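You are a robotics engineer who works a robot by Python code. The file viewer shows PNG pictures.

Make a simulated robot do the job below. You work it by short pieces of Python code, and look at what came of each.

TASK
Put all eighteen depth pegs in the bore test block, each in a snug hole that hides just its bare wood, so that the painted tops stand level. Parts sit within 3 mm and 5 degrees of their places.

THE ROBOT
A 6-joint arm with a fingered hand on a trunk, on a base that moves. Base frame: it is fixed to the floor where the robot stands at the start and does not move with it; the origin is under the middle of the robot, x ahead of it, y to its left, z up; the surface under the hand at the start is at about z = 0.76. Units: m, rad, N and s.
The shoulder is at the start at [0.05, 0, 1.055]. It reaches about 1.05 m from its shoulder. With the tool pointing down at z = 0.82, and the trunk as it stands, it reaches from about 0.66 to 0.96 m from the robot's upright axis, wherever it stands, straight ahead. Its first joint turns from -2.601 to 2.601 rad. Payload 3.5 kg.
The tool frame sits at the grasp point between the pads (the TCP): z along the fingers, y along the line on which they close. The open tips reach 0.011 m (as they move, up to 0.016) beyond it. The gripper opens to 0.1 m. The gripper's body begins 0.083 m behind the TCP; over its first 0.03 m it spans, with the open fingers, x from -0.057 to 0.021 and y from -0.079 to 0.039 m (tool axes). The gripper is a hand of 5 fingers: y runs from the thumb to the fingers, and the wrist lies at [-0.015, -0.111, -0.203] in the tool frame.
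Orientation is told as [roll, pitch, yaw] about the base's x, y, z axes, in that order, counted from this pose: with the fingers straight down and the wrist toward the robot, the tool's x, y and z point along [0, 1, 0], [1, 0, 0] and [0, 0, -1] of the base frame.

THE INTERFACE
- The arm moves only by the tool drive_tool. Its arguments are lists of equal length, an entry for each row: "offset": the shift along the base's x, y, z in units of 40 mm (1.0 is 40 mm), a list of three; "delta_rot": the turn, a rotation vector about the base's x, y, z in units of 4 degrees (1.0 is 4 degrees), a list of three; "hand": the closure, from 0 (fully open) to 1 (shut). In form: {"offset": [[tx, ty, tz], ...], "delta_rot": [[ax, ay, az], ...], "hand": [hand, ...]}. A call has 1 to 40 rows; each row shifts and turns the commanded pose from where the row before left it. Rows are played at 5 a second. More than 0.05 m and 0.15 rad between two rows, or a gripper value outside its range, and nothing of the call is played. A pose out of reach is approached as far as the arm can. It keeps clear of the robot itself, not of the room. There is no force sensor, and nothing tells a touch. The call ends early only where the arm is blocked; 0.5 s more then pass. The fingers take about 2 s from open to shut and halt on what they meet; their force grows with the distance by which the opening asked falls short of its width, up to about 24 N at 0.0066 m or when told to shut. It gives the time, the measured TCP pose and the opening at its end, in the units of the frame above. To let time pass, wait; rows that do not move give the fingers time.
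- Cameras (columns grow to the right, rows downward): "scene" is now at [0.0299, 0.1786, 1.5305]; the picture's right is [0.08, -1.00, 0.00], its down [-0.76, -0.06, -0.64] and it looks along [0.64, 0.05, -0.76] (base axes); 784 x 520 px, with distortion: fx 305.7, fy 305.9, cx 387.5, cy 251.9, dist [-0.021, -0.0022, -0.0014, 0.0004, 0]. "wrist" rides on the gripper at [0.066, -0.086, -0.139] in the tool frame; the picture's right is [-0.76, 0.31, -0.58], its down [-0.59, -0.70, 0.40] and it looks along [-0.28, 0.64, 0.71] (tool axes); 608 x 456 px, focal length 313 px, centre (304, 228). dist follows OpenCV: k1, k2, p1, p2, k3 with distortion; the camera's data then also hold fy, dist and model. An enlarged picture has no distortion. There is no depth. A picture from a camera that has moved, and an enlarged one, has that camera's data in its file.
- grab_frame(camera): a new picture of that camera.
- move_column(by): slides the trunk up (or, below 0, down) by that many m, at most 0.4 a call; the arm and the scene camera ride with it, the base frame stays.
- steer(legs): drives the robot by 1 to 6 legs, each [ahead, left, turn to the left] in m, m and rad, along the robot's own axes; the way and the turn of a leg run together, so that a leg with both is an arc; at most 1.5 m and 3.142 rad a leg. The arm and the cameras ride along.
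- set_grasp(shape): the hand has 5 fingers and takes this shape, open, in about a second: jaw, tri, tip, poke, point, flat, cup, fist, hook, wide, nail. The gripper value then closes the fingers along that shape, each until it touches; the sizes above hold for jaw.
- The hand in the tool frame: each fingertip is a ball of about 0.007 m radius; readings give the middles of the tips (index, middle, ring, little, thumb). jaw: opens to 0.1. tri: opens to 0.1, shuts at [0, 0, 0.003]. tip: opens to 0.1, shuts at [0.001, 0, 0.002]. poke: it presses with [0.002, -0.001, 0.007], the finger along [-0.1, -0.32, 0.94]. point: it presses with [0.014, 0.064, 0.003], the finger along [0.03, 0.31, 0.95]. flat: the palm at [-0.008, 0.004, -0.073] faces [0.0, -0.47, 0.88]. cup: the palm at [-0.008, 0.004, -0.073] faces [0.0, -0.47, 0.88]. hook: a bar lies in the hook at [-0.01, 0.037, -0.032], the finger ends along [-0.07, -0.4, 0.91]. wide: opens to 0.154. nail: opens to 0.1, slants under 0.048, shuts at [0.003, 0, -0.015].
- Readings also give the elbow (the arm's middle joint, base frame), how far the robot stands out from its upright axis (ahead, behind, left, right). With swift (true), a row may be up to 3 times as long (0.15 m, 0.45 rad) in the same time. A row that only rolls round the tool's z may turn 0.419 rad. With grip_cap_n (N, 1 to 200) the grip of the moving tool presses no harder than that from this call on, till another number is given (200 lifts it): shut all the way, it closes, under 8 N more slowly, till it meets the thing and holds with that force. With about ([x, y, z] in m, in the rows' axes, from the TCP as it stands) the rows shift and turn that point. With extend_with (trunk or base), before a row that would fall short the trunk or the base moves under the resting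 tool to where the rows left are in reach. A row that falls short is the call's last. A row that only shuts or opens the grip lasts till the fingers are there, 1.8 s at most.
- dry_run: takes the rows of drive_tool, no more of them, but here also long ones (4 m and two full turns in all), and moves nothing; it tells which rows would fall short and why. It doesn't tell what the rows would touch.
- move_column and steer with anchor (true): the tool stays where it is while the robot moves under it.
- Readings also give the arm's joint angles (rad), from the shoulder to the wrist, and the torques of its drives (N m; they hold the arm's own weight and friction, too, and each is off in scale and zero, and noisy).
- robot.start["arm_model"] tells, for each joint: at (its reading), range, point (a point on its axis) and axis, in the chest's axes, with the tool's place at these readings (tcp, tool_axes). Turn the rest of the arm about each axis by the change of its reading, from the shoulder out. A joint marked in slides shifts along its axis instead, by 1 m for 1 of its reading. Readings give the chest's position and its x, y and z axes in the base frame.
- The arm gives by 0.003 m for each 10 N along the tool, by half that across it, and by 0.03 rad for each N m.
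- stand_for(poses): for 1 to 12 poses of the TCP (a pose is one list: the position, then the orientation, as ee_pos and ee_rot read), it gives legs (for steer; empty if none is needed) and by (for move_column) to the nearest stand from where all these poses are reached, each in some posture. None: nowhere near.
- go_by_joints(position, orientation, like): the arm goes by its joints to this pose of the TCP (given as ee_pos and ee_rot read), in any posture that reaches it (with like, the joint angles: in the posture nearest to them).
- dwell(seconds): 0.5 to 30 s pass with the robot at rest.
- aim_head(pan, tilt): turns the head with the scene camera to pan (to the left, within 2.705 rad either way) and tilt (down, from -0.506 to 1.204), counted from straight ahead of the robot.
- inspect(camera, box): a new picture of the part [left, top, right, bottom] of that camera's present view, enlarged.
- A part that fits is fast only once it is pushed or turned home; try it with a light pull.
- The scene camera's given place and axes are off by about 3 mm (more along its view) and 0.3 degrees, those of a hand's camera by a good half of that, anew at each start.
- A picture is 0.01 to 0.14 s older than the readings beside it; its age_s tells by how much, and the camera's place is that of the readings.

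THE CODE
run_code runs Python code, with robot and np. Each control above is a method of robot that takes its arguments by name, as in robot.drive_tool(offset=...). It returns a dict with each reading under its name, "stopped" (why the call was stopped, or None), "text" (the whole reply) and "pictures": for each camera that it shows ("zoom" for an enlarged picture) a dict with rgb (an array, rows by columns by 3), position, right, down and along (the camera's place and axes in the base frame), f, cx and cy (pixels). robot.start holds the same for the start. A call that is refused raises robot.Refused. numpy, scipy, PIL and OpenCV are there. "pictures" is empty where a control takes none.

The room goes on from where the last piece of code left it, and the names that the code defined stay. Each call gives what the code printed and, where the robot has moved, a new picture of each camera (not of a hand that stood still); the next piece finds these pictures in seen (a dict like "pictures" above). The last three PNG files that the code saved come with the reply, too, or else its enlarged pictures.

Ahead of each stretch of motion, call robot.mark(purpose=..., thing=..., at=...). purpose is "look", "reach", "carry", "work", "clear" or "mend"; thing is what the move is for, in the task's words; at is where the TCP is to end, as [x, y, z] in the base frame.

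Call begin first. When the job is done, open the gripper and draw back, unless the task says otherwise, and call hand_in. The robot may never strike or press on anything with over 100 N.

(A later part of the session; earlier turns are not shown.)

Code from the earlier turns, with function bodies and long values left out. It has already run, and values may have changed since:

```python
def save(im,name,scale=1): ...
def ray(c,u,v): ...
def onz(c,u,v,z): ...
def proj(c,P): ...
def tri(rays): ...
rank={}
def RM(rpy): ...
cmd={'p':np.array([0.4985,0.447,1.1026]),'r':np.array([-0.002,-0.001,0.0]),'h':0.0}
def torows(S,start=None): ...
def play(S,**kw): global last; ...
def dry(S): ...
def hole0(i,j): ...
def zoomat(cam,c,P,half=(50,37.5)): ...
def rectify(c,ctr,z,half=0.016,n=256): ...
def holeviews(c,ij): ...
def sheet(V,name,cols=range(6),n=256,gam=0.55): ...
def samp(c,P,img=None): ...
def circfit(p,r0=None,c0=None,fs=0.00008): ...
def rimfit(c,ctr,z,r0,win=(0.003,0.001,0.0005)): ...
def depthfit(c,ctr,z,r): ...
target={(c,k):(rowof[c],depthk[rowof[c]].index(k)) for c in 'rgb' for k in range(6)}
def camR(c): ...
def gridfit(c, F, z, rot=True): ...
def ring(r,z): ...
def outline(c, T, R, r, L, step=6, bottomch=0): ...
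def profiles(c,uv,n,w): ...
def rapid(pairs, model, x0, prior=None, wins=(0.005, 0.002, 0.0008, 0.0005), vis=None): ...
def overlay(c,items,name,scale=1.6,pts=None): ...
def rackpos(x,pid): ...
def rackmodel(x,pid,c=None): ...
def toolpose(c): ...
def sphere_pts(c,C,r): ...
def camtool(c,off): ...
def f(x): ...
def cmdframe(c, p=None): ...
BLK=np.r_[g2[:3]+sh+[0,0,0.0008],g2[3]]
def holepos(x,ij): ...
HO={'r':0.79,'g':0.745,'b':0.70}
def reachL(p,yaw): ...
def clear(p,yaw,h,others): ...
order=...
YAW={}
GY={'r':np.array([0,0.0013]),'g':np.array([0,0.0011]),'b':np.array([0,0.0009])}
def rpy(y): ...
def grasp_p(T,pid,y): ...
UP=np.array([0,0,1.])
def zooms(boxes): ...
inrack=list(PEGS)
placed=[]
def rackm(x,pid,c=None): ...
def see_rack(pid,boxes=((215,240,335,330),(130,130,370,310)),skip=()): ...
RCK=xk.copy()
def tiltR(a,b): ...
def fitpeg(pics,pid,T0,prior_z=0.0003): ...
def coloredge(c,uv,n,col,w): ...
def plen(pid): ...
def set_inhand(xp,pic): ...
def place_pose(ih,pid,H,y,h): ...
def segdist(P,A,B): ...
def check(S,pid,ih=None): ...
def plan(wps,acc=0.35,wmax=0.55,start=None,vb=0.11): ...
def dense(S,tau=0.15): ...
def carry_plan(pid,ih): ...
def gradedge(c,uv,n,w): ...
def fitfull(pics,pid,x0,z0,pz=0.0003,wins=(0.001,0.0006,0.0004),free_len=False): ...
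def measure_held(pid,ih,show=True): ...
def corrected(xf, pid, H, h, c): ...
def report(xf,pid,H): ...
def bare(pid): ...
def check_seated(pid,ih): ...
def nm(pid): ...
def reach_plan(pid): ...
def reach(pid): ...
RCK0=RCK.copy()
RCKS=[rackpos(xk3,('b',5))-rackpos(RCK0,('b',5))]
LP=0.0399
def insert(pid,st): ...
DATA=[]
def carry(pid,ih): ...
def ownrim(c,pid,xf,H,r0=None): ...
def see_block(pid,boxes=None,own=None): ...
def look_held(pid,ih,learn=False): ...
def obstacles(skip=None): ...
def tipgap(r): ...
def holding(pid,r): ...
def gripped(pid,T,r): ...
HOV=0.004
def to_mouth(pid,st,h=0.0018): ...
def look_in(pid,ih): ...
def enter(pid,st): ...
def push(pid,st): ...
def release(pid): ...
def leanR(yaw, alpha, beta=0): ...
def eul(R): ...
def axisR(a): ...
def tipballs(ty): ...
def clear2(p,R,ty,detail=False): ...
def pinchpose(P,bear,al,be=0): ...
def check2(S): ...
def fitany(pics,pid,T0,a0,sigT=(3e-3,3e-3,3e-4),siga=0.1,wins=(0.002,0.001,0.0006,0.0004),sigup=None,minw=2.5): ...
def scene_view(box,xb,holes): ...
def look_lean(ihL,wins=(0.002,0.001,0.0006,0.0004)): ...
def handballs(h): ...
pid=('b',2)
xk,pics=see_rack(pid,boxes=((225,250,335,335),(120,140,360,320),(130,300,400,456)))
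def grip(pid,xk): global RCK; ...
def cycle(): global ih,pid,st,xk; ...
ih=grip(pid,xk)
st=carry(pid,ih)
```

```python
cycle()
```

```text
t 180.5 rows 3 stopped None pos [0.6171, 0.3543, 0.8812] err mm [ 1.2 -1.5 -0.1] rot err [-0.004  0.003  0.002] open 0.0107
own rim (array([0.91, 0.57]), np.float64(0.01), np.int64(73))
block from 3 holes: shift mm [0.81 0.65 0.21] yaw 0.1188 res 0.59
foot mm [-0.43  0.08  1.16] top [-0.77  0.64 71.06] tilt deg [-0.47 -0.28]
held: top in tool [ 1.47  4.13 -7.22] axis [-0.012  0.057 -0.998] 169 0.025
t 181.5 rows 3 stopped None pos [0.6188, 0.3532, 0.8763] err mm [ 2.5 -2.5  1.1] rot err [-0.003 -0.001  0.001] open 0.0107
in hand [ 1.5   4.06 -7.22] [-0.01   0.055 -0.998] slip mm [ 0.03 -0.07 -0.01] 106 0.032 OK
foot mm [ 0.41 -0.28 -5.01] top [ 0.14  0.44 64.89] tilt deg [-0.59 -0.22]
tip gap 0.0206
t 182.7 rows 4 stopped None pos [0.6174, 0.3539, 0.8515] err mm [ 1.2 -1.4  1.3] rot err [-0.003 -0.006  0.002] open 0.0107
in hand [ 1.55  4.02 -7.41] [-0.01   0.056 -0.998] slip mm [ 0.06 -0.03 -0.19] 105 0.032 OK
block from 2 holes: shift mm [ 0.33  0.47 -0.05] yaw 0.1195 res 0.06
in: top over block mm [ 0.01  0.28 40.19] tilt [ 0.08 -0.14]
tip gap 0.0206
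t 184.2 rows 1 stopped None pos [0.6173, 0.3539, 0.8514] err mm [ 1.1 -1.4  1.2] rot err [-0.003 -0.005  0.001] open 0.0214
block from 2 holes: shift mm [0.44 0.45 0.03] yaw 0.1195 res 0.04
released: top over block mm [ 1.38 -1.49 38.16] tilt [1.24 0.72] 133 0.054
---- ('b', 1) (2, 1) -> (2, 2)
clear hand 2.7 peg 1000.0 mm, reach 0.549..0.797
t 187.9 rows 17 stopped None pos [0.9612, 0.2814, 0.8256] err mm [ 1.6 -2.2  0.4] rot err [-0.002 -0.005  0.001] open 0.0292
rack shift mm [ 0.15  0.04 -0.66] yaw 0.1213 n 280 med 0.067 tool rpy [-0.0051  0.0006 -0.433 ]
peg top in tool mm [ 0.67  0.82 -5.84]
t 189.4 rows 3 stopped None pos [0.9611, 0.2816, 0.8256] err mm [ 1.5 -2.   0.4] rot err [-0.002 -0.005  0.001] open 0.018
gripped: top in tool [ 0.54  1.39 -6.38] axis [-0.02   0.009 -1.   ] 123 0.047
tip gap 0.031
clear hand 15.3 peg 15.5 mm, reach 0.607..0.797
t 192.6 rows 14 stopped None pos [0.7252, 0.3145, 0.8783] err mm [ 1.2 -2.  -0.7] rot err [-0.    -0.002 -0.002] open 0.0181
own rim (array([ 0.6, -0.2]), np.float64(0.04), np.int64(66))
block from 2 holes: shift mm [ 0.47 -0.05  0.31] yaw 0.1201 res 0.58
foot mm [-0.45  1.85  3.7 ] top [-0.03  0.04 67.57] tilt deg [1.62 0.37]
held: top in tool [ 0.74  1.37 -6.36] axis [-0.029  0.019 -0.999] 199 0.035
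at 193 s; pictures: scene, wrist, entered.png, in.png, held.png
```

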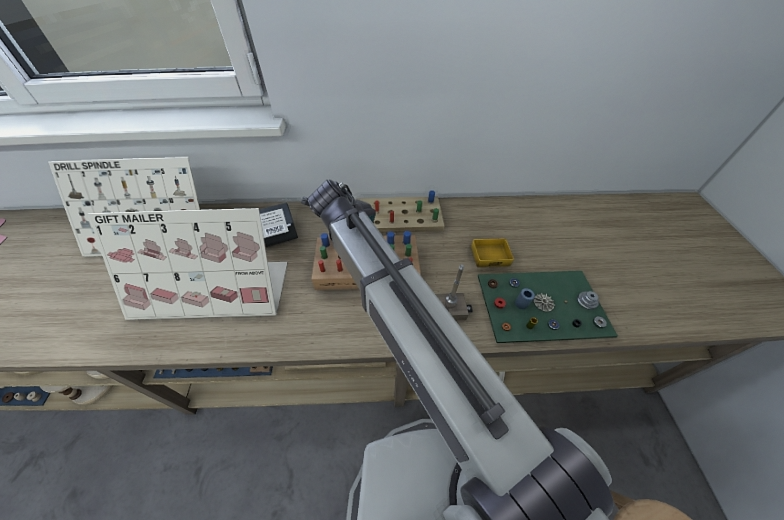

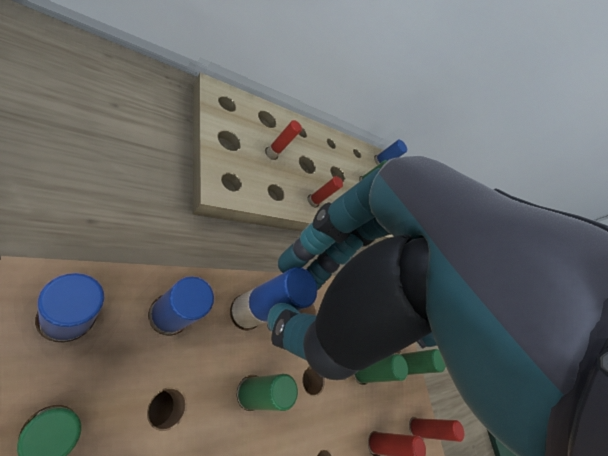

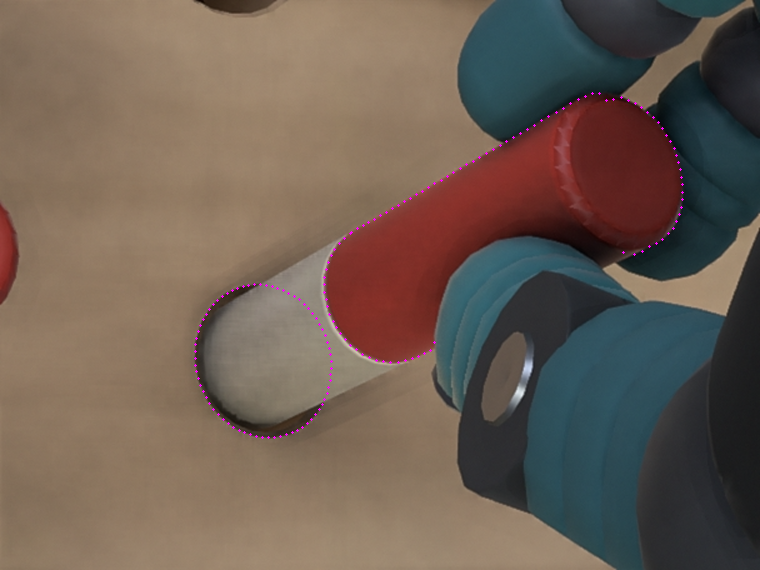

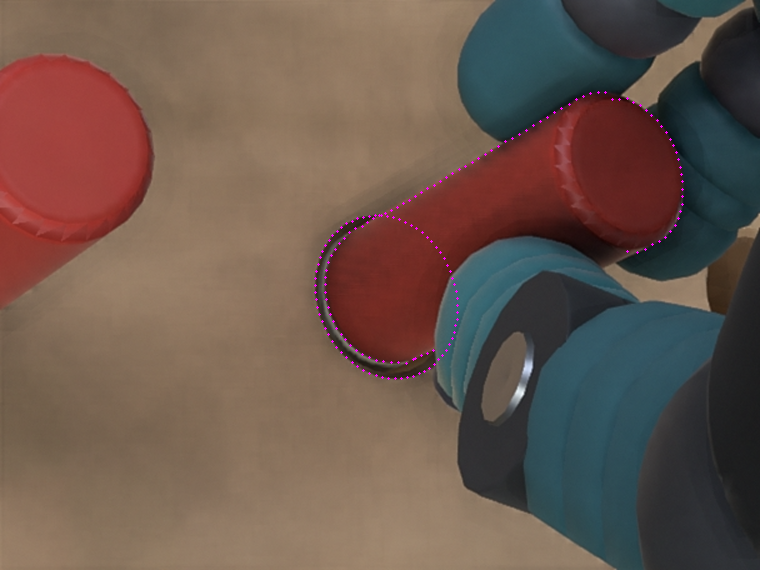

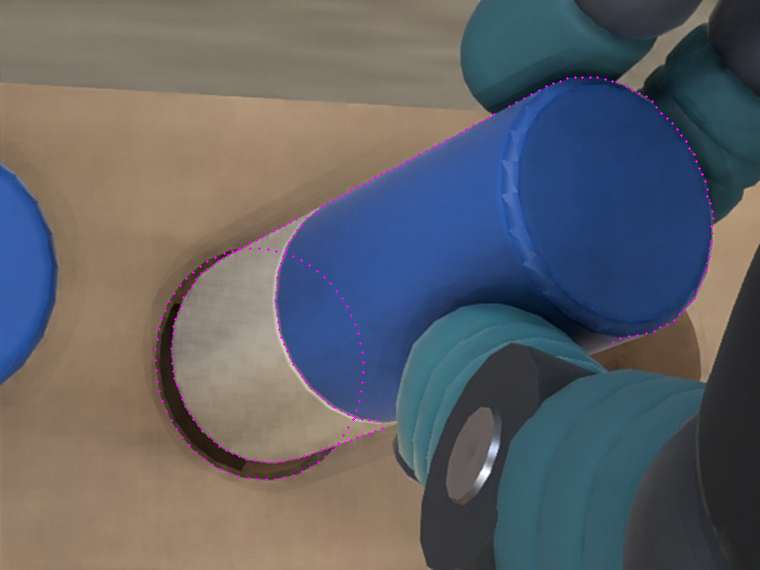

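```python
cycle()
```

```text
t 193.5 rows 2 stopped None pos [0.7265, 0.3156, 0.8776] err mm [ 2.4 -0.7  0.4] rot err [-0.001  0.003 -0.001] open 0.0181
own rim (array([-0.04,  0.88]), np.float64(-0.01), np.int64(70))
block from 2 holes: shift mm [-0.01  0.74 -0.18] yaw 0.1206 res 0.58
foot mm [ 0.15 -0.61  2.28] top [ 0.73 -0.81 66.18] tilt deg [0.17 0.52]
held: top in tool [ 0.83  1.57 -6.37] axis [-0.029  0.023 -0.999] 199 0.036
t 194.3 rows 3 stopped None pos [0.7266, 0.3153, 0.8703] err mm [ 2.7 -1.6  0.4] rot err [-0.001  0.003 -0.001] open 0.0181
in hand [ 0.95  1.46 -6.47] [-0.026  0.02  -0.999] slip mm [ 0.12 -0.12 -0.11] 131 0.034 OK
foot mm [ 0.25  0.22 -4.99] top [ 0.73  0.27 58.91] tilt deg [-0.05  0.43]
tip gap 0.0302
t 195.4 rows 4 stopped None pos [0.725, 0.3153, 0.8514] err mm [ 1.8 -1.3  0.5] rot err [-0.    -0.002  0.001] open 0.0177
in hand [ 0.93  1.09 -6.6 ] [-0.023  0.01  -1.   ] slip mm [ 0.04 -0.44 -0.22] 119 0.041 OK
block from 1 holes: shift mm [ 0.01  0.78 -0.03] yaw 0.1194 res 0.03
in: top over block mm [-0.48 -0.38 39.79] tilt [-0.31 -0.57]
tip gap 0.0304
t 196.9 rows 1 stopped None pos [0.7249, 0.3153, 0.8513] err mm [ 1.7 -1.3  0.4] rot err [-0.    -0.002  0.001] open 0.0305
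block from 1 holes: shift mm [ 0.12  0.82 -0.03] yaw 0.1194 res 0.03
released: top over block mm [ 0.37 -0.54 39.77] tilt [0.11 0.08] 119 0.041
---- ('g', 1) (0, 5) -> (1, 1)
clear hand 4.2 peg 1000.0 mm, reach 0.606..0.669
t 200.4 rows 15 stopped None pos [0.8846, 0.0725, 0.8256] err mm [ 0.6 -1.3  0.5] rot err [-0.    -0.     0.001] open 0.0267
rack shift mm [ 0.57 -0.35 -0.56] yaw 0.121 n 358 med 0.09 tool rpy [-0.0005  0.0031 -0.5197]
peg top in tool mm [ 0.17  1.85 -5.94]
t 202.1 rows 3 stopped None pos [0.8844, 0.0722, 0.8254] err mm [ 0.4 -1.6  0.3] rot err [-0.    -0.     0.001] open 0.0121
gripped: top in tool [ 2.82  2.13 -5.94] axis [ 0.037  0.02  -0.999] 120 0.056
tip gap 0.0253
clear hand 19.2 peg 18.0 mm, reach 0.615..0.671
t 206.3 rows 19 stopped None pos [0.6686, 0.3588, 0.8799] err mm [ 1.  -1.6  0.4] rot err [-0.001  0.003 -0.002] open 0.0107
own rim (array([1.17, 0.64]), np.float64(0.02), np.int64(66))
block from 1 holes: shift mm [ 1.17  0.62 -0.03] yaw 0.1193 res 0.06
foot mm [-2.21 -0.92  3.56] top [ 0.31  0.32 67.4 ] tilt deg [-1.12  2.26]
held: top in tool [ 2.89  2.07 -5.42] axis [ 0.046  0.018 -0.999] 174 0.034
at 206 s; pictures: scene, wrist, entered.png, in.png, held.png
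```

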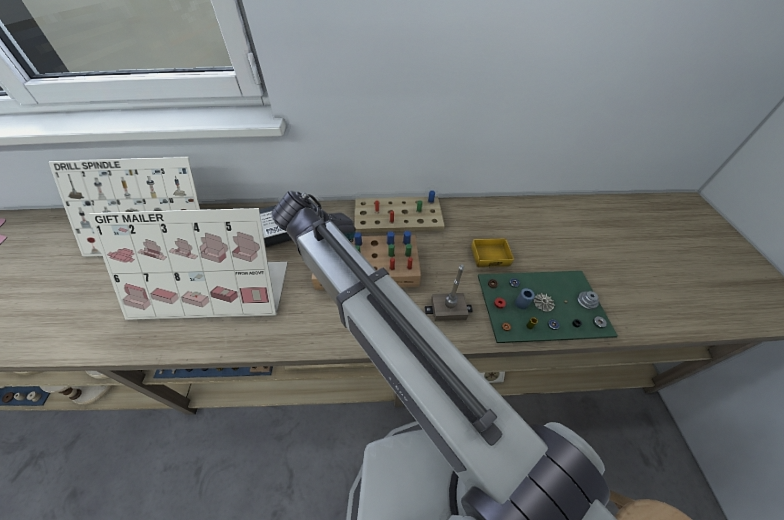

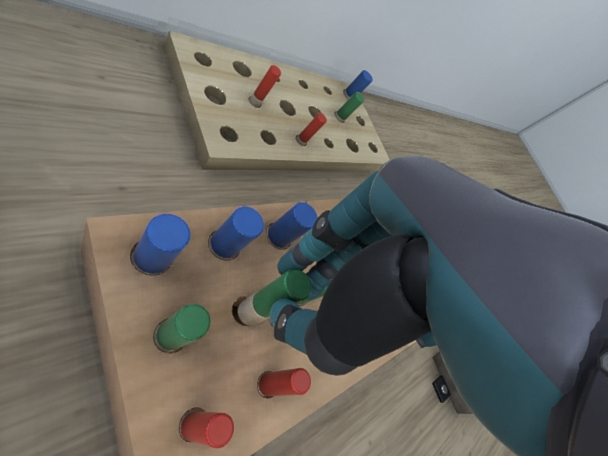

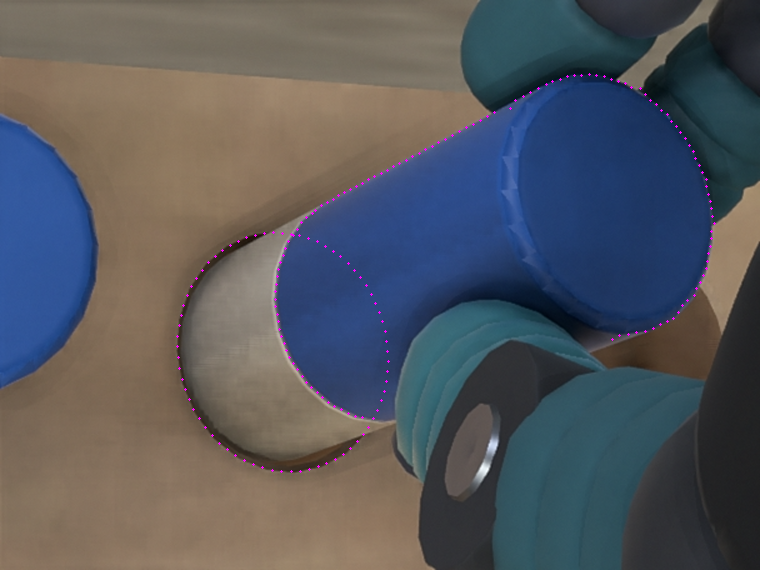

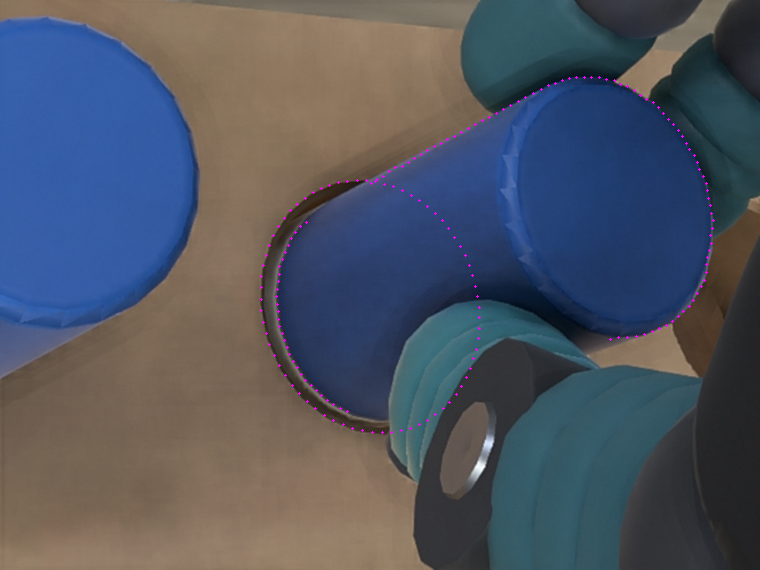

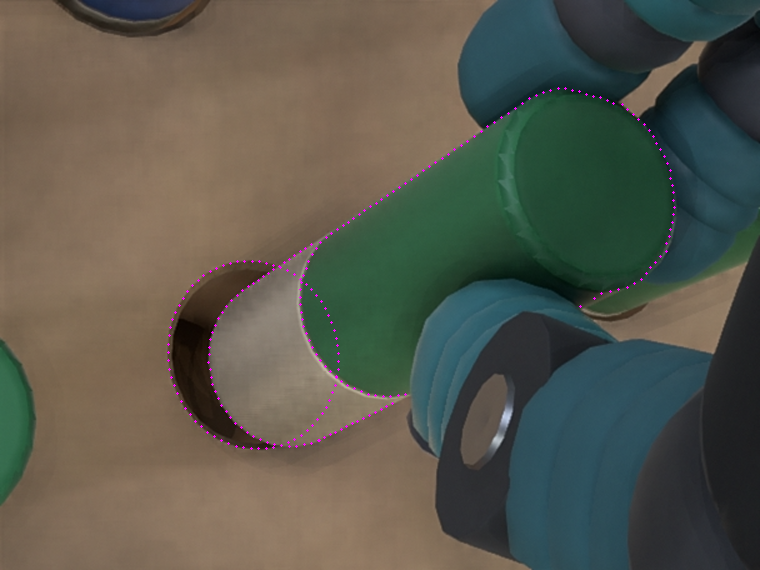

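```python
def carry(pid,ih):
    a=ih['a']*[1.15,1.15,1]+[0,0.008,0];T=ih['T']+[0,0.0003,0]
    ihp=dict(T=T,a=a/np.linalg.norm(a))
    S,ph=carry_plan(pid,ihp);m=check(S,pid,ihp);assert m[0]>0.006 and m[1]>0.483 and m[2]<0.809,m
    robot.mark(purpose='carry',thing=nm(pid),at=(ph-(HOV+bare(pid))*UP).tolist())
    r=play(S);inrack.remove(pid);assert r['stopped'] is None
    st=look_held(pid,ih);DATA.append((pid,ih,st['ih']));return st
BLK[0]+=0.0003;BLK[1]+=0.0004
cycle()
```

```text
t 207.2 rows 2 stopped None pos [0.6683, 0.3589, 0.877] err mm [ 0.8 -1.3 -0.6] rot err [-0.005 -0.003 -0.002] open 0.0107
own rim (array([0.91, 0.13]), np.float64(0.0), np.int64(71))
block from 1 holes: shift mm [0.91 0.13 0.01] yaw 0.1193 res 0.05
foot mm [ 0.1  -0.05  1.77] top [-0.07  0.06 65.67] tilt deg [-0.1  -0.16]
held: top in tool [ 2.86  2.08 -5.41] axis [ 0.046  0.018 -0.999] 170 0.033
t 208.3 rows 3 stopped None pos [0.6686, 0.3574, 0.8713] err mm [ 1.2 -2.9  0.5] rot err [-0.005 -0.003 -0.002] open 0.0107
in hand [ 2.53  2.72 -4.61] [ 0.046  0.026 -0.999] slip mm [-0.32  0.64  0.81] 114 0.038 OK
foot mm [ 0.03 -0.47 -5.03] top [ 0.09 -0.16 58.87] tilt deg [-0.28  0.06]
tip gap 0.0253
t 209.5 rows 4 stopped None pos [0.669, 0.3584, 0.8528] err mm [ 1.7 -2.   0.9] rot err [-0.002  0.002 -0.002] open 0.0105
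in hand [ 2.45  2.52 -4.23] [ 0.052  0.022 -0.998] slip mm [-0.47  0.43  1.15] 95 0.059 OK
block from 0 holes: shift mm [0. 0. 0.] yaw 0.1194 res None
in: top over block mm [ 0.41  0.82 39.87] tilt [-0.44 -0.03]
tip gap 0.0252
t 211.1 rows 1 stopped None pos [0.6689, 0.3585, 0.8529] err mm [ 1.6 -1.9  1. ] rot err [-0.002  0.002 -0.002] open 0.0264
block from 0 holes: shift mm [0. 0. 0.] yaw 0.1194 res None
released: top over block mm [ 0.46 -1.34 37.83] tilt [0.8  0.36] 99 0.065
---- ('r', 1) (1, 1) -> (0, 2)
clear hand 4.0 peg 1000.0 mm, reach 0.616..0.764
t 214.4 rows 14 stopped None pos [0.913, 0.2753, 0.8258] err mm [ 2.5 -2.9  0.9] rot err [ 0.002  0.002 -0.002] open 0.0211
rack shift mm [-0.24 -0.07 -0.67] yaw 0.1174 n 177 med 0.062 tool rpy [-0.0015  0.0049 -0.6103]
peg top in tool mm [-0.21  0.62 -5.83]
t 215.9 rows 3 stopped None pos [0.9128, 0.2754, 0.8258] err mm [ 2.3 -2.8  0.9] rot err [ 0.002  0.002 -0.002] open 0.0102
gripped: top in tool [ 0.09  2.33 -5.84] axis [-0.002  0.039 -0.999] 90 0.068
tip gap 0.0231
clear hand 24.0 peg 16.7 mm, reach 0.539..0.765
t 219.6 rows 17 stopped None pos [0.6242, 0.3042, 0.8802] err mm [ 0.  -2.2  0.7] rot err [0.002 0.    0.002] open 0.0058
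own rim (array([0.38, 0.48]), np.float64(-0.04), np.int64(51))
block from 2 holes: shift mm [ 0.41  0.42 -0.14] yaw 0.1203 res 0.26
foot mm [1.13 4.29 5.13] top [ 0.17  0.57 68.91] tilt deg [ 3.34 -0.86]
held: top in tool [ 1.22  2.57 -6.72] axis [-0.058  0.07  -0.996] 165 0.024
at 220 s; pictures: scene, wrist, entered.png, in.png, held.png
```

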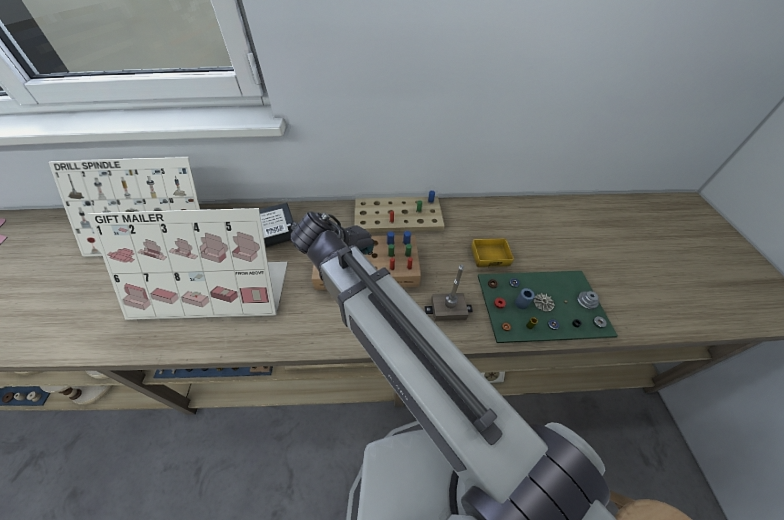

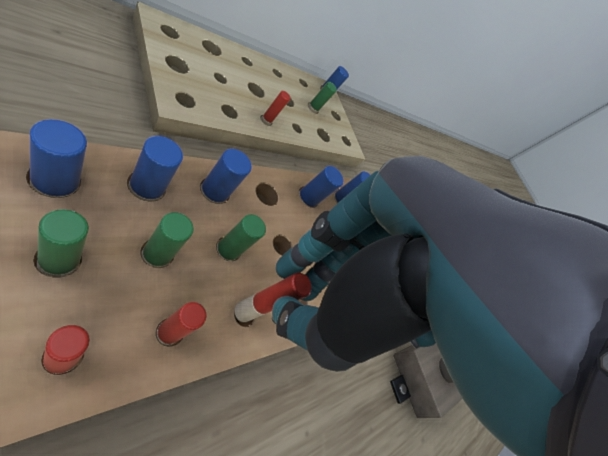

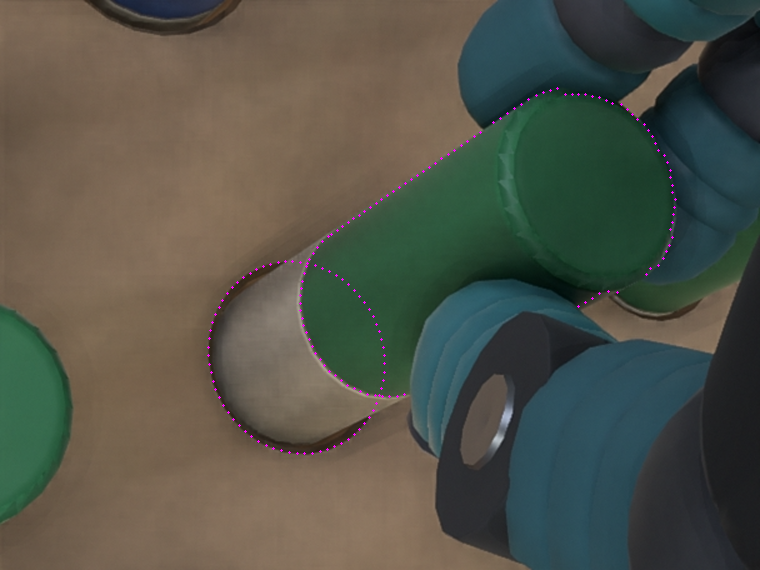

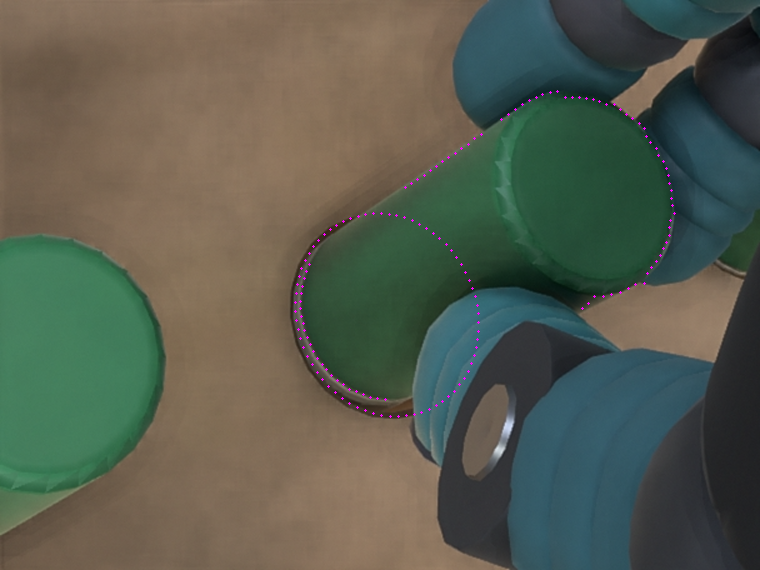

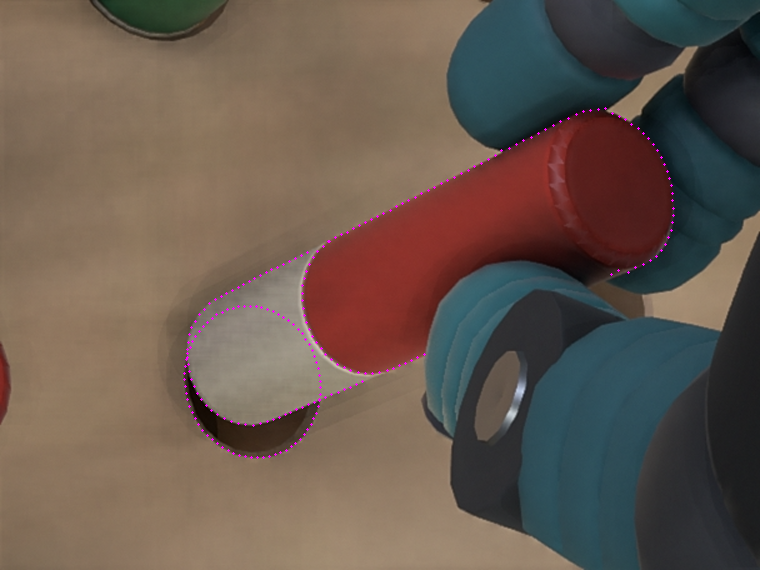

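```python
def release(pid):
    robot.mark(purpose='clear',thing=nm(pid),at=cmd['p'].tolist())
    r=play(np.r_[cmd['p'],cmd['r'],HO[pid[0]]][None]);placed.append(pid)
    pics=zooms(((205,255,325,345),));xb,nb=see_block(pid);H=holepos(xb,target[pid])
    xp,e,obs=fitpeg(pics,pid,H+LP*UP,0.003)
    print('released: top over block mm',((xp[:3]-H)*1e3).round(2),'tilt',np.degrees(xp[3:]).round(2),len(e),np.median(np.abs(e)).round(3))
    return len(e)>60 and np.median(np.abs(e))<0.09 and abs(xp[2]-H[2]-LP)<0.003
cycle()
```

```text
t 220.6 rows 3 stopped None pos [0.6249, 0.303, 0.8781] err mm [ 1.  -2.4  1.8] rot err [0.001 0.002 0.001] open 0.0041
own rim (array([0.02, 0.71]), np.float64(0.02), np.int64(63))
block from 2 holes: shift mm [0.01 0.76 0.09] yaw 0.1194 res 0.13
foot mm [ 2.64 -3.01  1.68] top [ 1.14  1.11 65.43] tilt deg [-3.7  -1.35]
held: top in tool [ 2.84  2.33 -6.81] axis [-0.02   0.011 -1.   ] 157 0.028
t 221.6 rows 3 stopped None pos [0.6242, 0.3019, 0.878] err mm [ 1.6 -2.8  1.5] rot err [-0.002 -0.004  0.001] open 0.0052
own rim (array([-0.05,  0.21]), np.float64(0.03), np.int64(68))
block from 2 holes: shift mm [-0.08  0.38  0.29] yaw 0.1205 res 0.35
foot mm [1.18 0.48 1.59] top [ 0.85  0.82 65.48] tilt deg [-0.31 -0.3 ]
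held: top in tool [ 3.61  2.74 -6.79] axis [-0.021  0.009 -1.   ] 157 0.029
t 222.5 rows 3 stopped None pos [0.6237, 0.3032, 0.8713] err mm [ 2.3 -1.1  1.3] rot err [-0.002 -0.004  0.001] open 0.0052
in hand [ 3.66  2.69 -6.79] [-0.019  0.007 -1.   ] slip mm [ 0.05 -0.04  0.  ] 107 0.029 OK
foot mm [ 0.29 -0.12 -4.99] top [-0.19  0.55 58.91] tilt deg [-0.6  -0.43]
tip gap 0.0193
t 223.6 rows 4 stopped None pos [0.6232, 0.3016, 0.852] err mm [ 1.7 -2.2  1. ] rot err [-0.001 -0.004  0.001] open 0.0028
in hand [ 3.55  2.49 -6.7 ] [-0.03   0.01  -0.999] slip mm [-0.11 -0.2   0.1 ] 106 0.05 OK
block from 1 holes: shift mm [-0.81  0.82 -0.18] yaw 0.1194 res 0.03
in: top over block mm [ 0.32 -0.48 40.37] tilt [ 0.72 -0.23]
tip gap 0.019
t 225.3 rows 1 stopped None pos [0.623, 0.3016, 0.852] err mm [ 1.5 -2.2  1. ] rot err [-0.001 -0.002  0.001] open 0.0192
block from 1 holes: shift mm [-0.72  0.84 -0.17] yaw 0.1195 res 0.03
released: top over block mm [ 0.95 -0.83 38.57] tilt [0.39 0.24] 103 0.045
---- ('b', 0) (2, 5) -> (2, 3)
clear hand 2.1 peg 1000.0 mm, reach 0.535..0.775
t 229.5 rows 19 stopped None pos [0.9854, 0.0826, 0.8177] err mm [ 1.9 -2.4 -1. ] rot err [ 0.002 -0.    -0.006] open 0.0266
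rack shift mm [-0.93  0.28  0.48] yaw 0.1192 n 269 med 0.08 tool rpy [ 0.0012  0.0021 -0.6132]
peg top in tool mm [ 0.31 -0.24 -6.97]
t 231.4 rows 4 stopped None pos [0.9848, 0.0828, 0.819] err mm [ 2.2 -2.5  0.3] rot err [ 0.002 -0.    -0.006] open 0.0145
gripped: top in tool [ 0.33  0.42 -6.94] axis [-0.001  0.011 -1.   ] 109 0.043
tip gap 0.0305
clear hand 17.7 peg 21.2 mm, reach 0.601..0.775
t 235.5 rows 18 stopped None pos [0.7314, 0.2663, 0.8738] err mm [ 0.7 -1.2  1.3] rot err [ 0.     0.003 -0.005] open 0.0135
own rim (array([0.45, 0.16]), np.float64(-0.0), np.int64(68))
block from 2 holes: shift mm [ 0.48  0.09 -0.1 ] yaw 0.1197 res 0.19
foot mm [-0.39 -1.38  3.06] top [-1.39 -0.56 60.94] tilt deg [-0.82 -1.  ]
held: top in tool [-0.57  0.17 -5.9 ] axis [ 0.001 -0.009 -1.   ] 187 0.038
at 235 s; pictures: scene, wrist, entered.png, in.png, held.png
```

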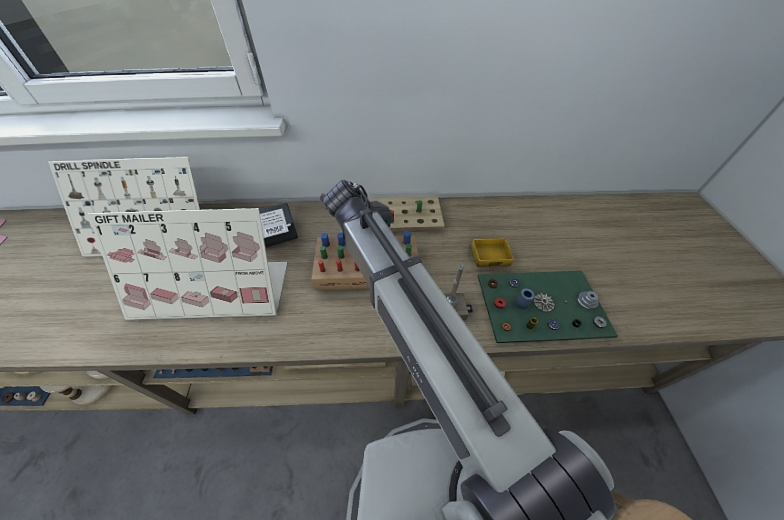

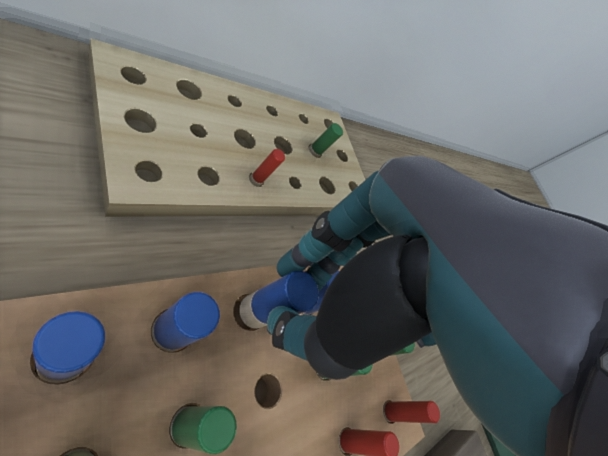

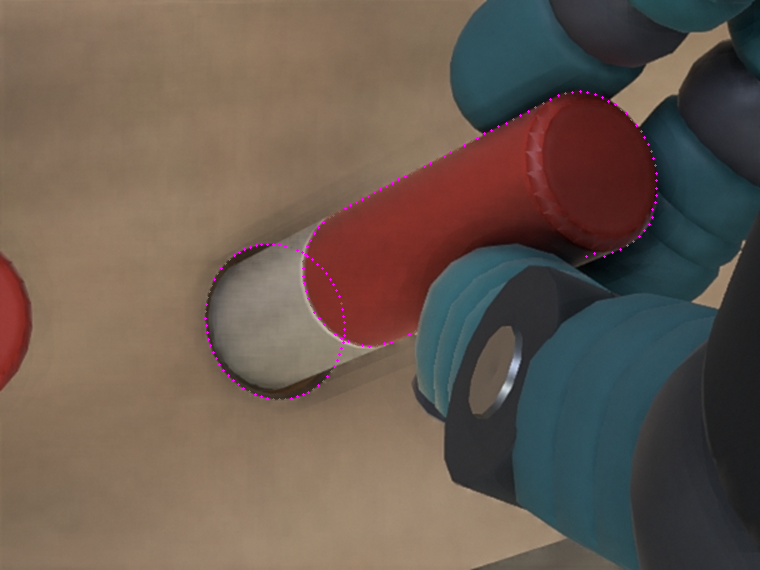

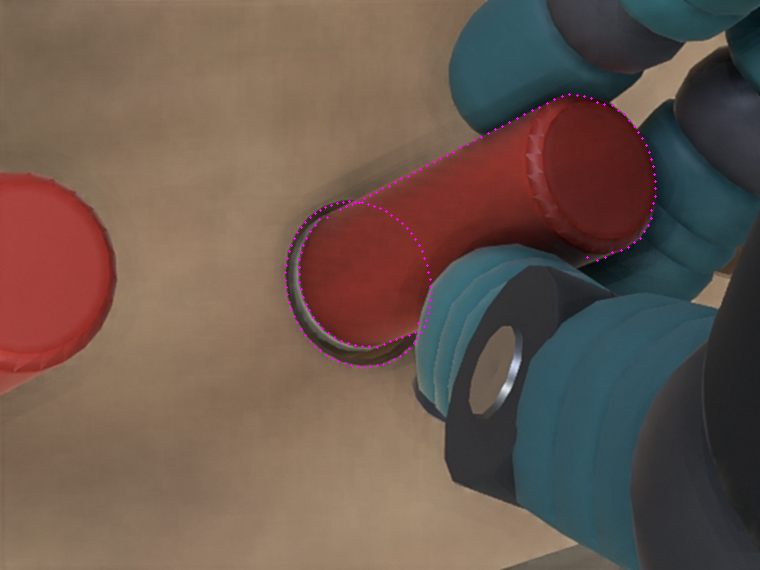

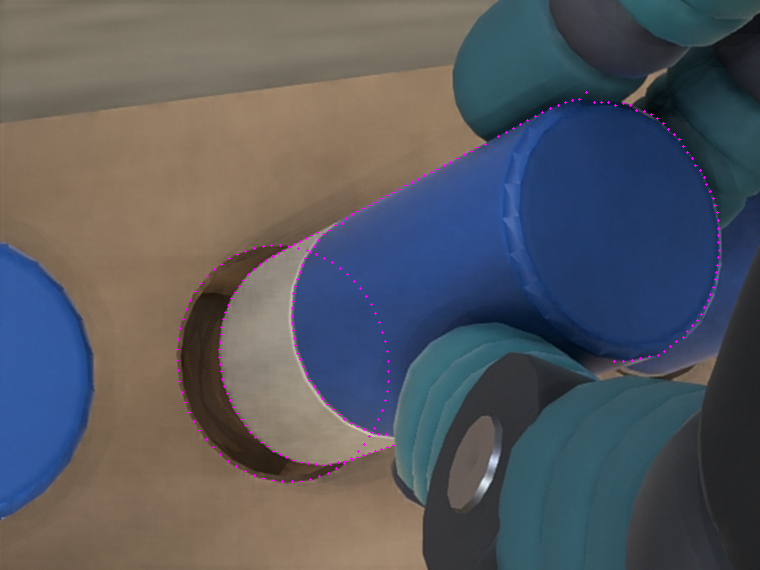

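```python
cycle()
```

```text
t 236.6 rows 4 stopped None pos [0.7336, 0.2663, 0.8644] err mm [ 2.5 -2.5 -0. ] rot err [ 0.     0.003 -0.005] open 0.0135
in hand [-0.77  0.37 -5.75] [-0.003 -0.004 -1.   ] slip mm [-0.2   0.2   0.15] 129 0.038 OK
foot mm [ 0.5  -0.18 -5.01] top [-0.45  0.49 52.88] tilt deg [-0.67 -0.94]
tip gap 0.0311
t 237.6 rows 3 stopped None pos [0.733, 0.2662, 0.8523] err mm [ 1.6 -2.2  0.9] rot err [ 0.001 -0.005 -0.006] open 0.0135
in hand [-0.77  0.13 -6.16] [-0.004 -0.003 -1.   ] slip mm [-0.07 -0.14 -0.28] 119 0.053 OK
block from 1 holes: shift mm [-0.21  0.97 -0.07] yaw 0.1194 res 0.03
in: top over block mm [ 0.02 -0.88 39.89] tilt [ 0.11 -0.37]
tip gap 0.0311
t 239.1 rows 1 stopped None pos [0.7331, 0.2663, 0.8523] err mm [ 1.7 -2.1  0.9] rot err [ 0.001 -0.005 -0.006] open 0.0281
block from 1 holes: shift mm [-0.2   0.92 -0.07] yaw 0.1194 res 0.03
released: top over block mm [ 0.36 -0.19 39.34] tilt [0.32 0.14] 120 0.052
---- ('g', 0) (1, 4) -> (1, 3)
clear hand 3.8 peg 1000.0 mm, reach 0.602..0.730
t 242.3 rows 14 stopped None pos [0.9307, 0.1256, 0.8182] err mm [ 3.1 -3.7 -0.5] rot err [-0.002 -0.005 -0.002] open 0.0244
rack shift mm [-0.61  0.71  0.75] yaw 0.1191 n 221 med 0.073 tool rpy [-0.0023  0.0006 -0.6121]
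peg top in tool mm [ 0.42  0.29 -7.26]
t 244.0 rows 4 stopped None pos [0.9292, 0.1289, 0.8175] err mm [ 2.2 -1.1 -1.2] rot err [-0.    -0.006 -0.006] open 0.0121
gripped: top in tool [-0.09  2.82 -7.27] axis [ 0.016  0.027 -1.   ] 108 0.052
tip gap 0.0266
clear hand 18.7 peg 17.9 mm, reach 0.565..0.730
t 247.8 rows 17 stopped None pos [0.681, 0.2621, 0.8723] err mm [ 1.3 -1.3  0.3] rot err [-0.    -0.006 -0.002] open 0.0103
own rim (array([-0.07,  0.23]), np.float64(0.02), np.int64(69))
block from 2 holes: shift mm [-0.09  0.25  0.08] yaw 0.1197 res 0.3
foot mm [ 0.77 -0.79  3.3 ] top [-0.86  0.25 61.17] tilt deg [-1.02 -1.61]
held: top in tool [-0.34  2.05 -6.67] axis [ 0.013  0.006 -1.   ] 162 0.04
at 248 s; pictures: scene, wrist, entered.png, in.png, held.png
```

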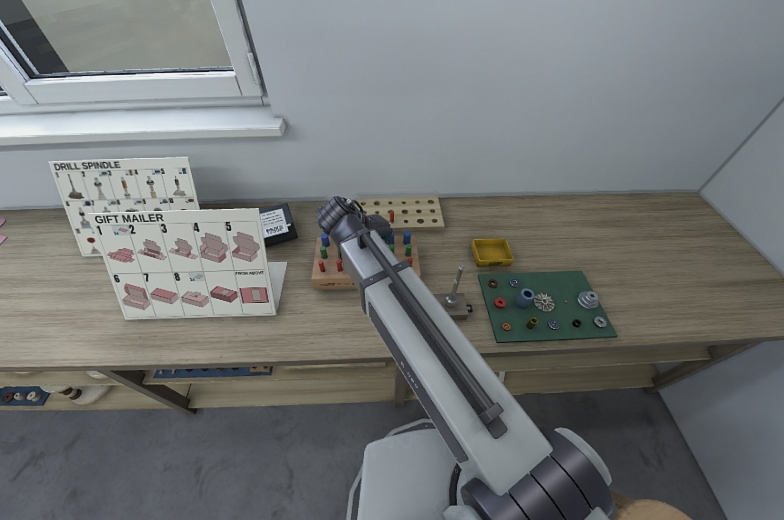

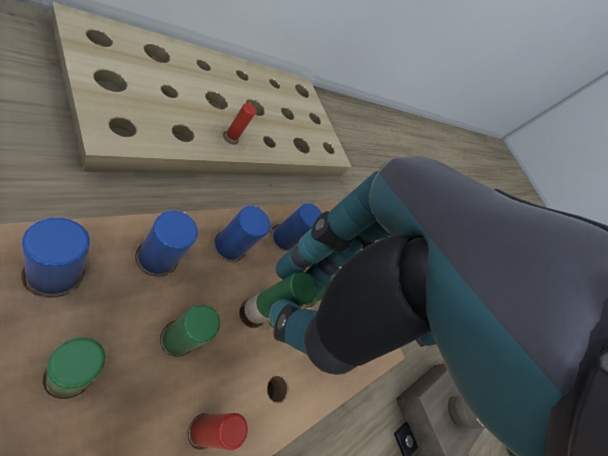

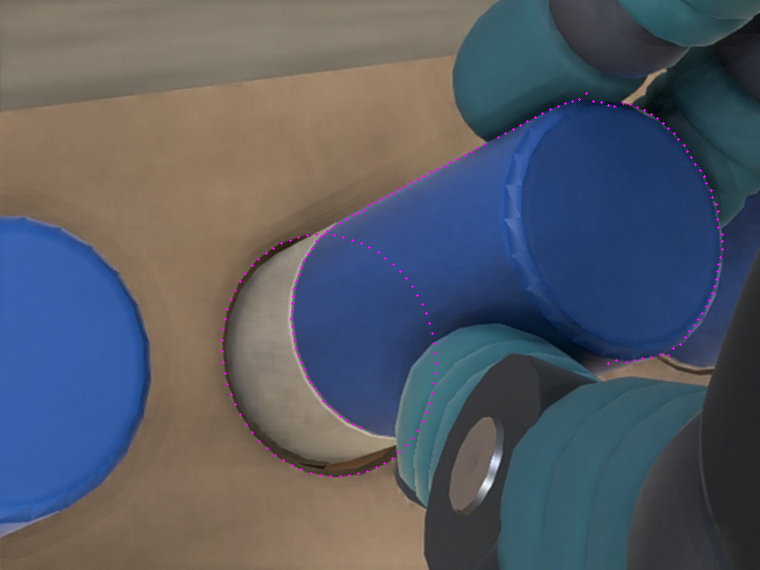

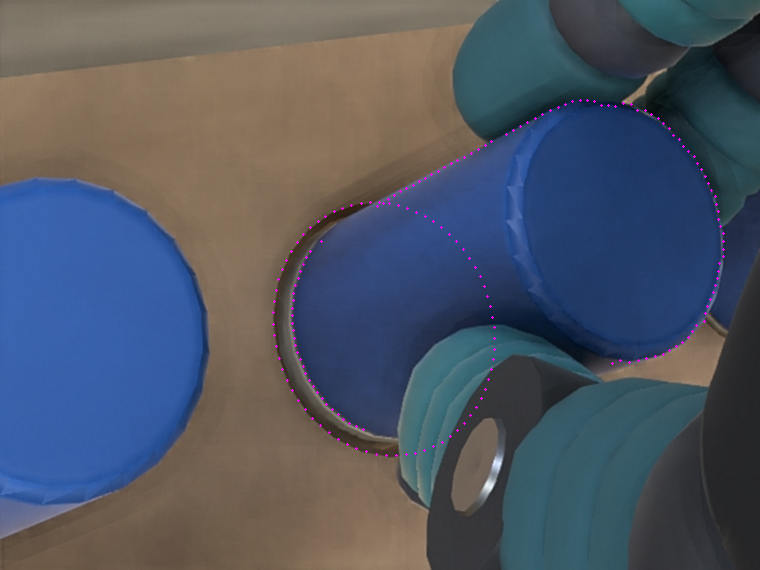

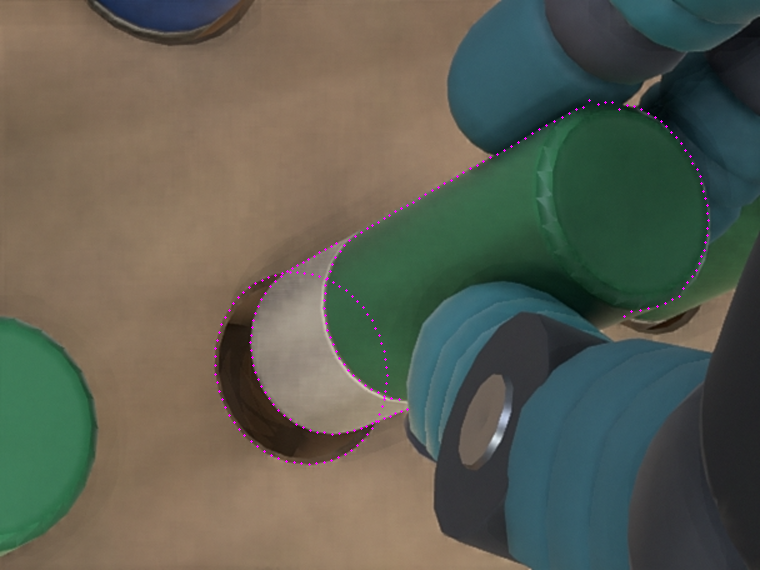

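```python
cycle()
```

```text
t 248.9 rows 4 stopped None pos [0.6804, 0.2631, 0.8636] err mm [ 1.5 -1.1 -0.1] rot err [-0.001 -0.005  0.003] open 0.0102
in hand [-0.73  2.67 -5.89] [ 0.011  0.016 -1.   ] slip mm [-0.39  0.62  0.77] 107 0.042 OK
foot mm [-0.11 -0.25 -5.05] top [-1.49  0.77 52.82] tilt deg [-1.01 -1.36]
tip gap 0.0256
t 250.0 rows 3 stopped None pos [0.6819, 0.2616, 0.8488] err mm [ 1.6 -2.  -2.1] rot err [ 0.002 -0.003  0.001] open 0.01
in hand [-0.36  2.02 -6.66] [ 0.014  0.007 -1.   ] slip mm [-0.03 -0.07 -0.03] 93 0.041 OK
block from 1 holes: shift mm [-0.45  0.5  -0.04] yaw 0.1193 res 0.02
in: top over block mm [ 0.19 -0.02 40.02] tilt [ 0.09 -0.21]
tip gap 0.0256
t 251.7 rows 1 stopped None pos [0.6819, 0.2617, 0.8489] err mm [ 1.6 -1.9 -2. ] rot err [ 0.003 -0.004  0.002] open 0.0257
block from 1 holes: shift mm [-0.36  0.36 -0.03] yaw 0.1193 res 0.02
released: top over block mm [ 0.07 -1.1  38.94] tilt [0.73 0.26] 97 0.056
---- ('r', 0) (0, 2) -> (0, 3)
clear hand 3.8 peg 1000.0 mm, reach 0.565..0.710
t 254.8 rows 13 stopped None pos [0.8675, 0.221, 0.8189] err mm [ 1.  -1.8  0.1] rot err [ 0.004  0.    -0.001] open 0.0221
rack shift mm [ 0.17  0.12 -0.83] yaw 0.1191 n 186 med 0.055 tool rpy [ 0.0011  0.0041 -0.6962]
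peg top in tool mm [ 0.2   0.83 -5.68]
t 256.3 rows 3 stopped None pos [0.8675, 0.2211, 0.8191] err mm [ 1.  -1.7  0.3] rot err [ 0.004  0.    -0.001] open 0.0086
gripped: top in tool [ 3.25  4.94 -5.73] axis [ 0.06   0.092 -0.994] 101 0.065
tip gap 0.0188
clear hand 22.3 peg 17.1 mm, reach 0.519..0.710
t 260.0 rows 16 stopped None pos [0.6271, 0.2542, 0.8735] err mm [ 0.3 -2.1  0.6] rot err [-0.     0.002 -0.001] open 0.0045
own rim (array([0.04, 0.78]), np.float64(0.01), np.int64(59))
block from 1 holes: shift mm [ 0.05  0.75 -0.05] yaw 0.1193 res 0.05
foot mm [2.95 0.3  4.21] top [-1.44  0.62 61.94] tilt deg [-0.31 -4.36]
held: top in tool [ 3.41  3.28 -5.94] axis [ 0.025  0.047 -0.999] 147 0.035
at 260 s; pictures: scene, wrist, entered.png, in.png, held.png
```

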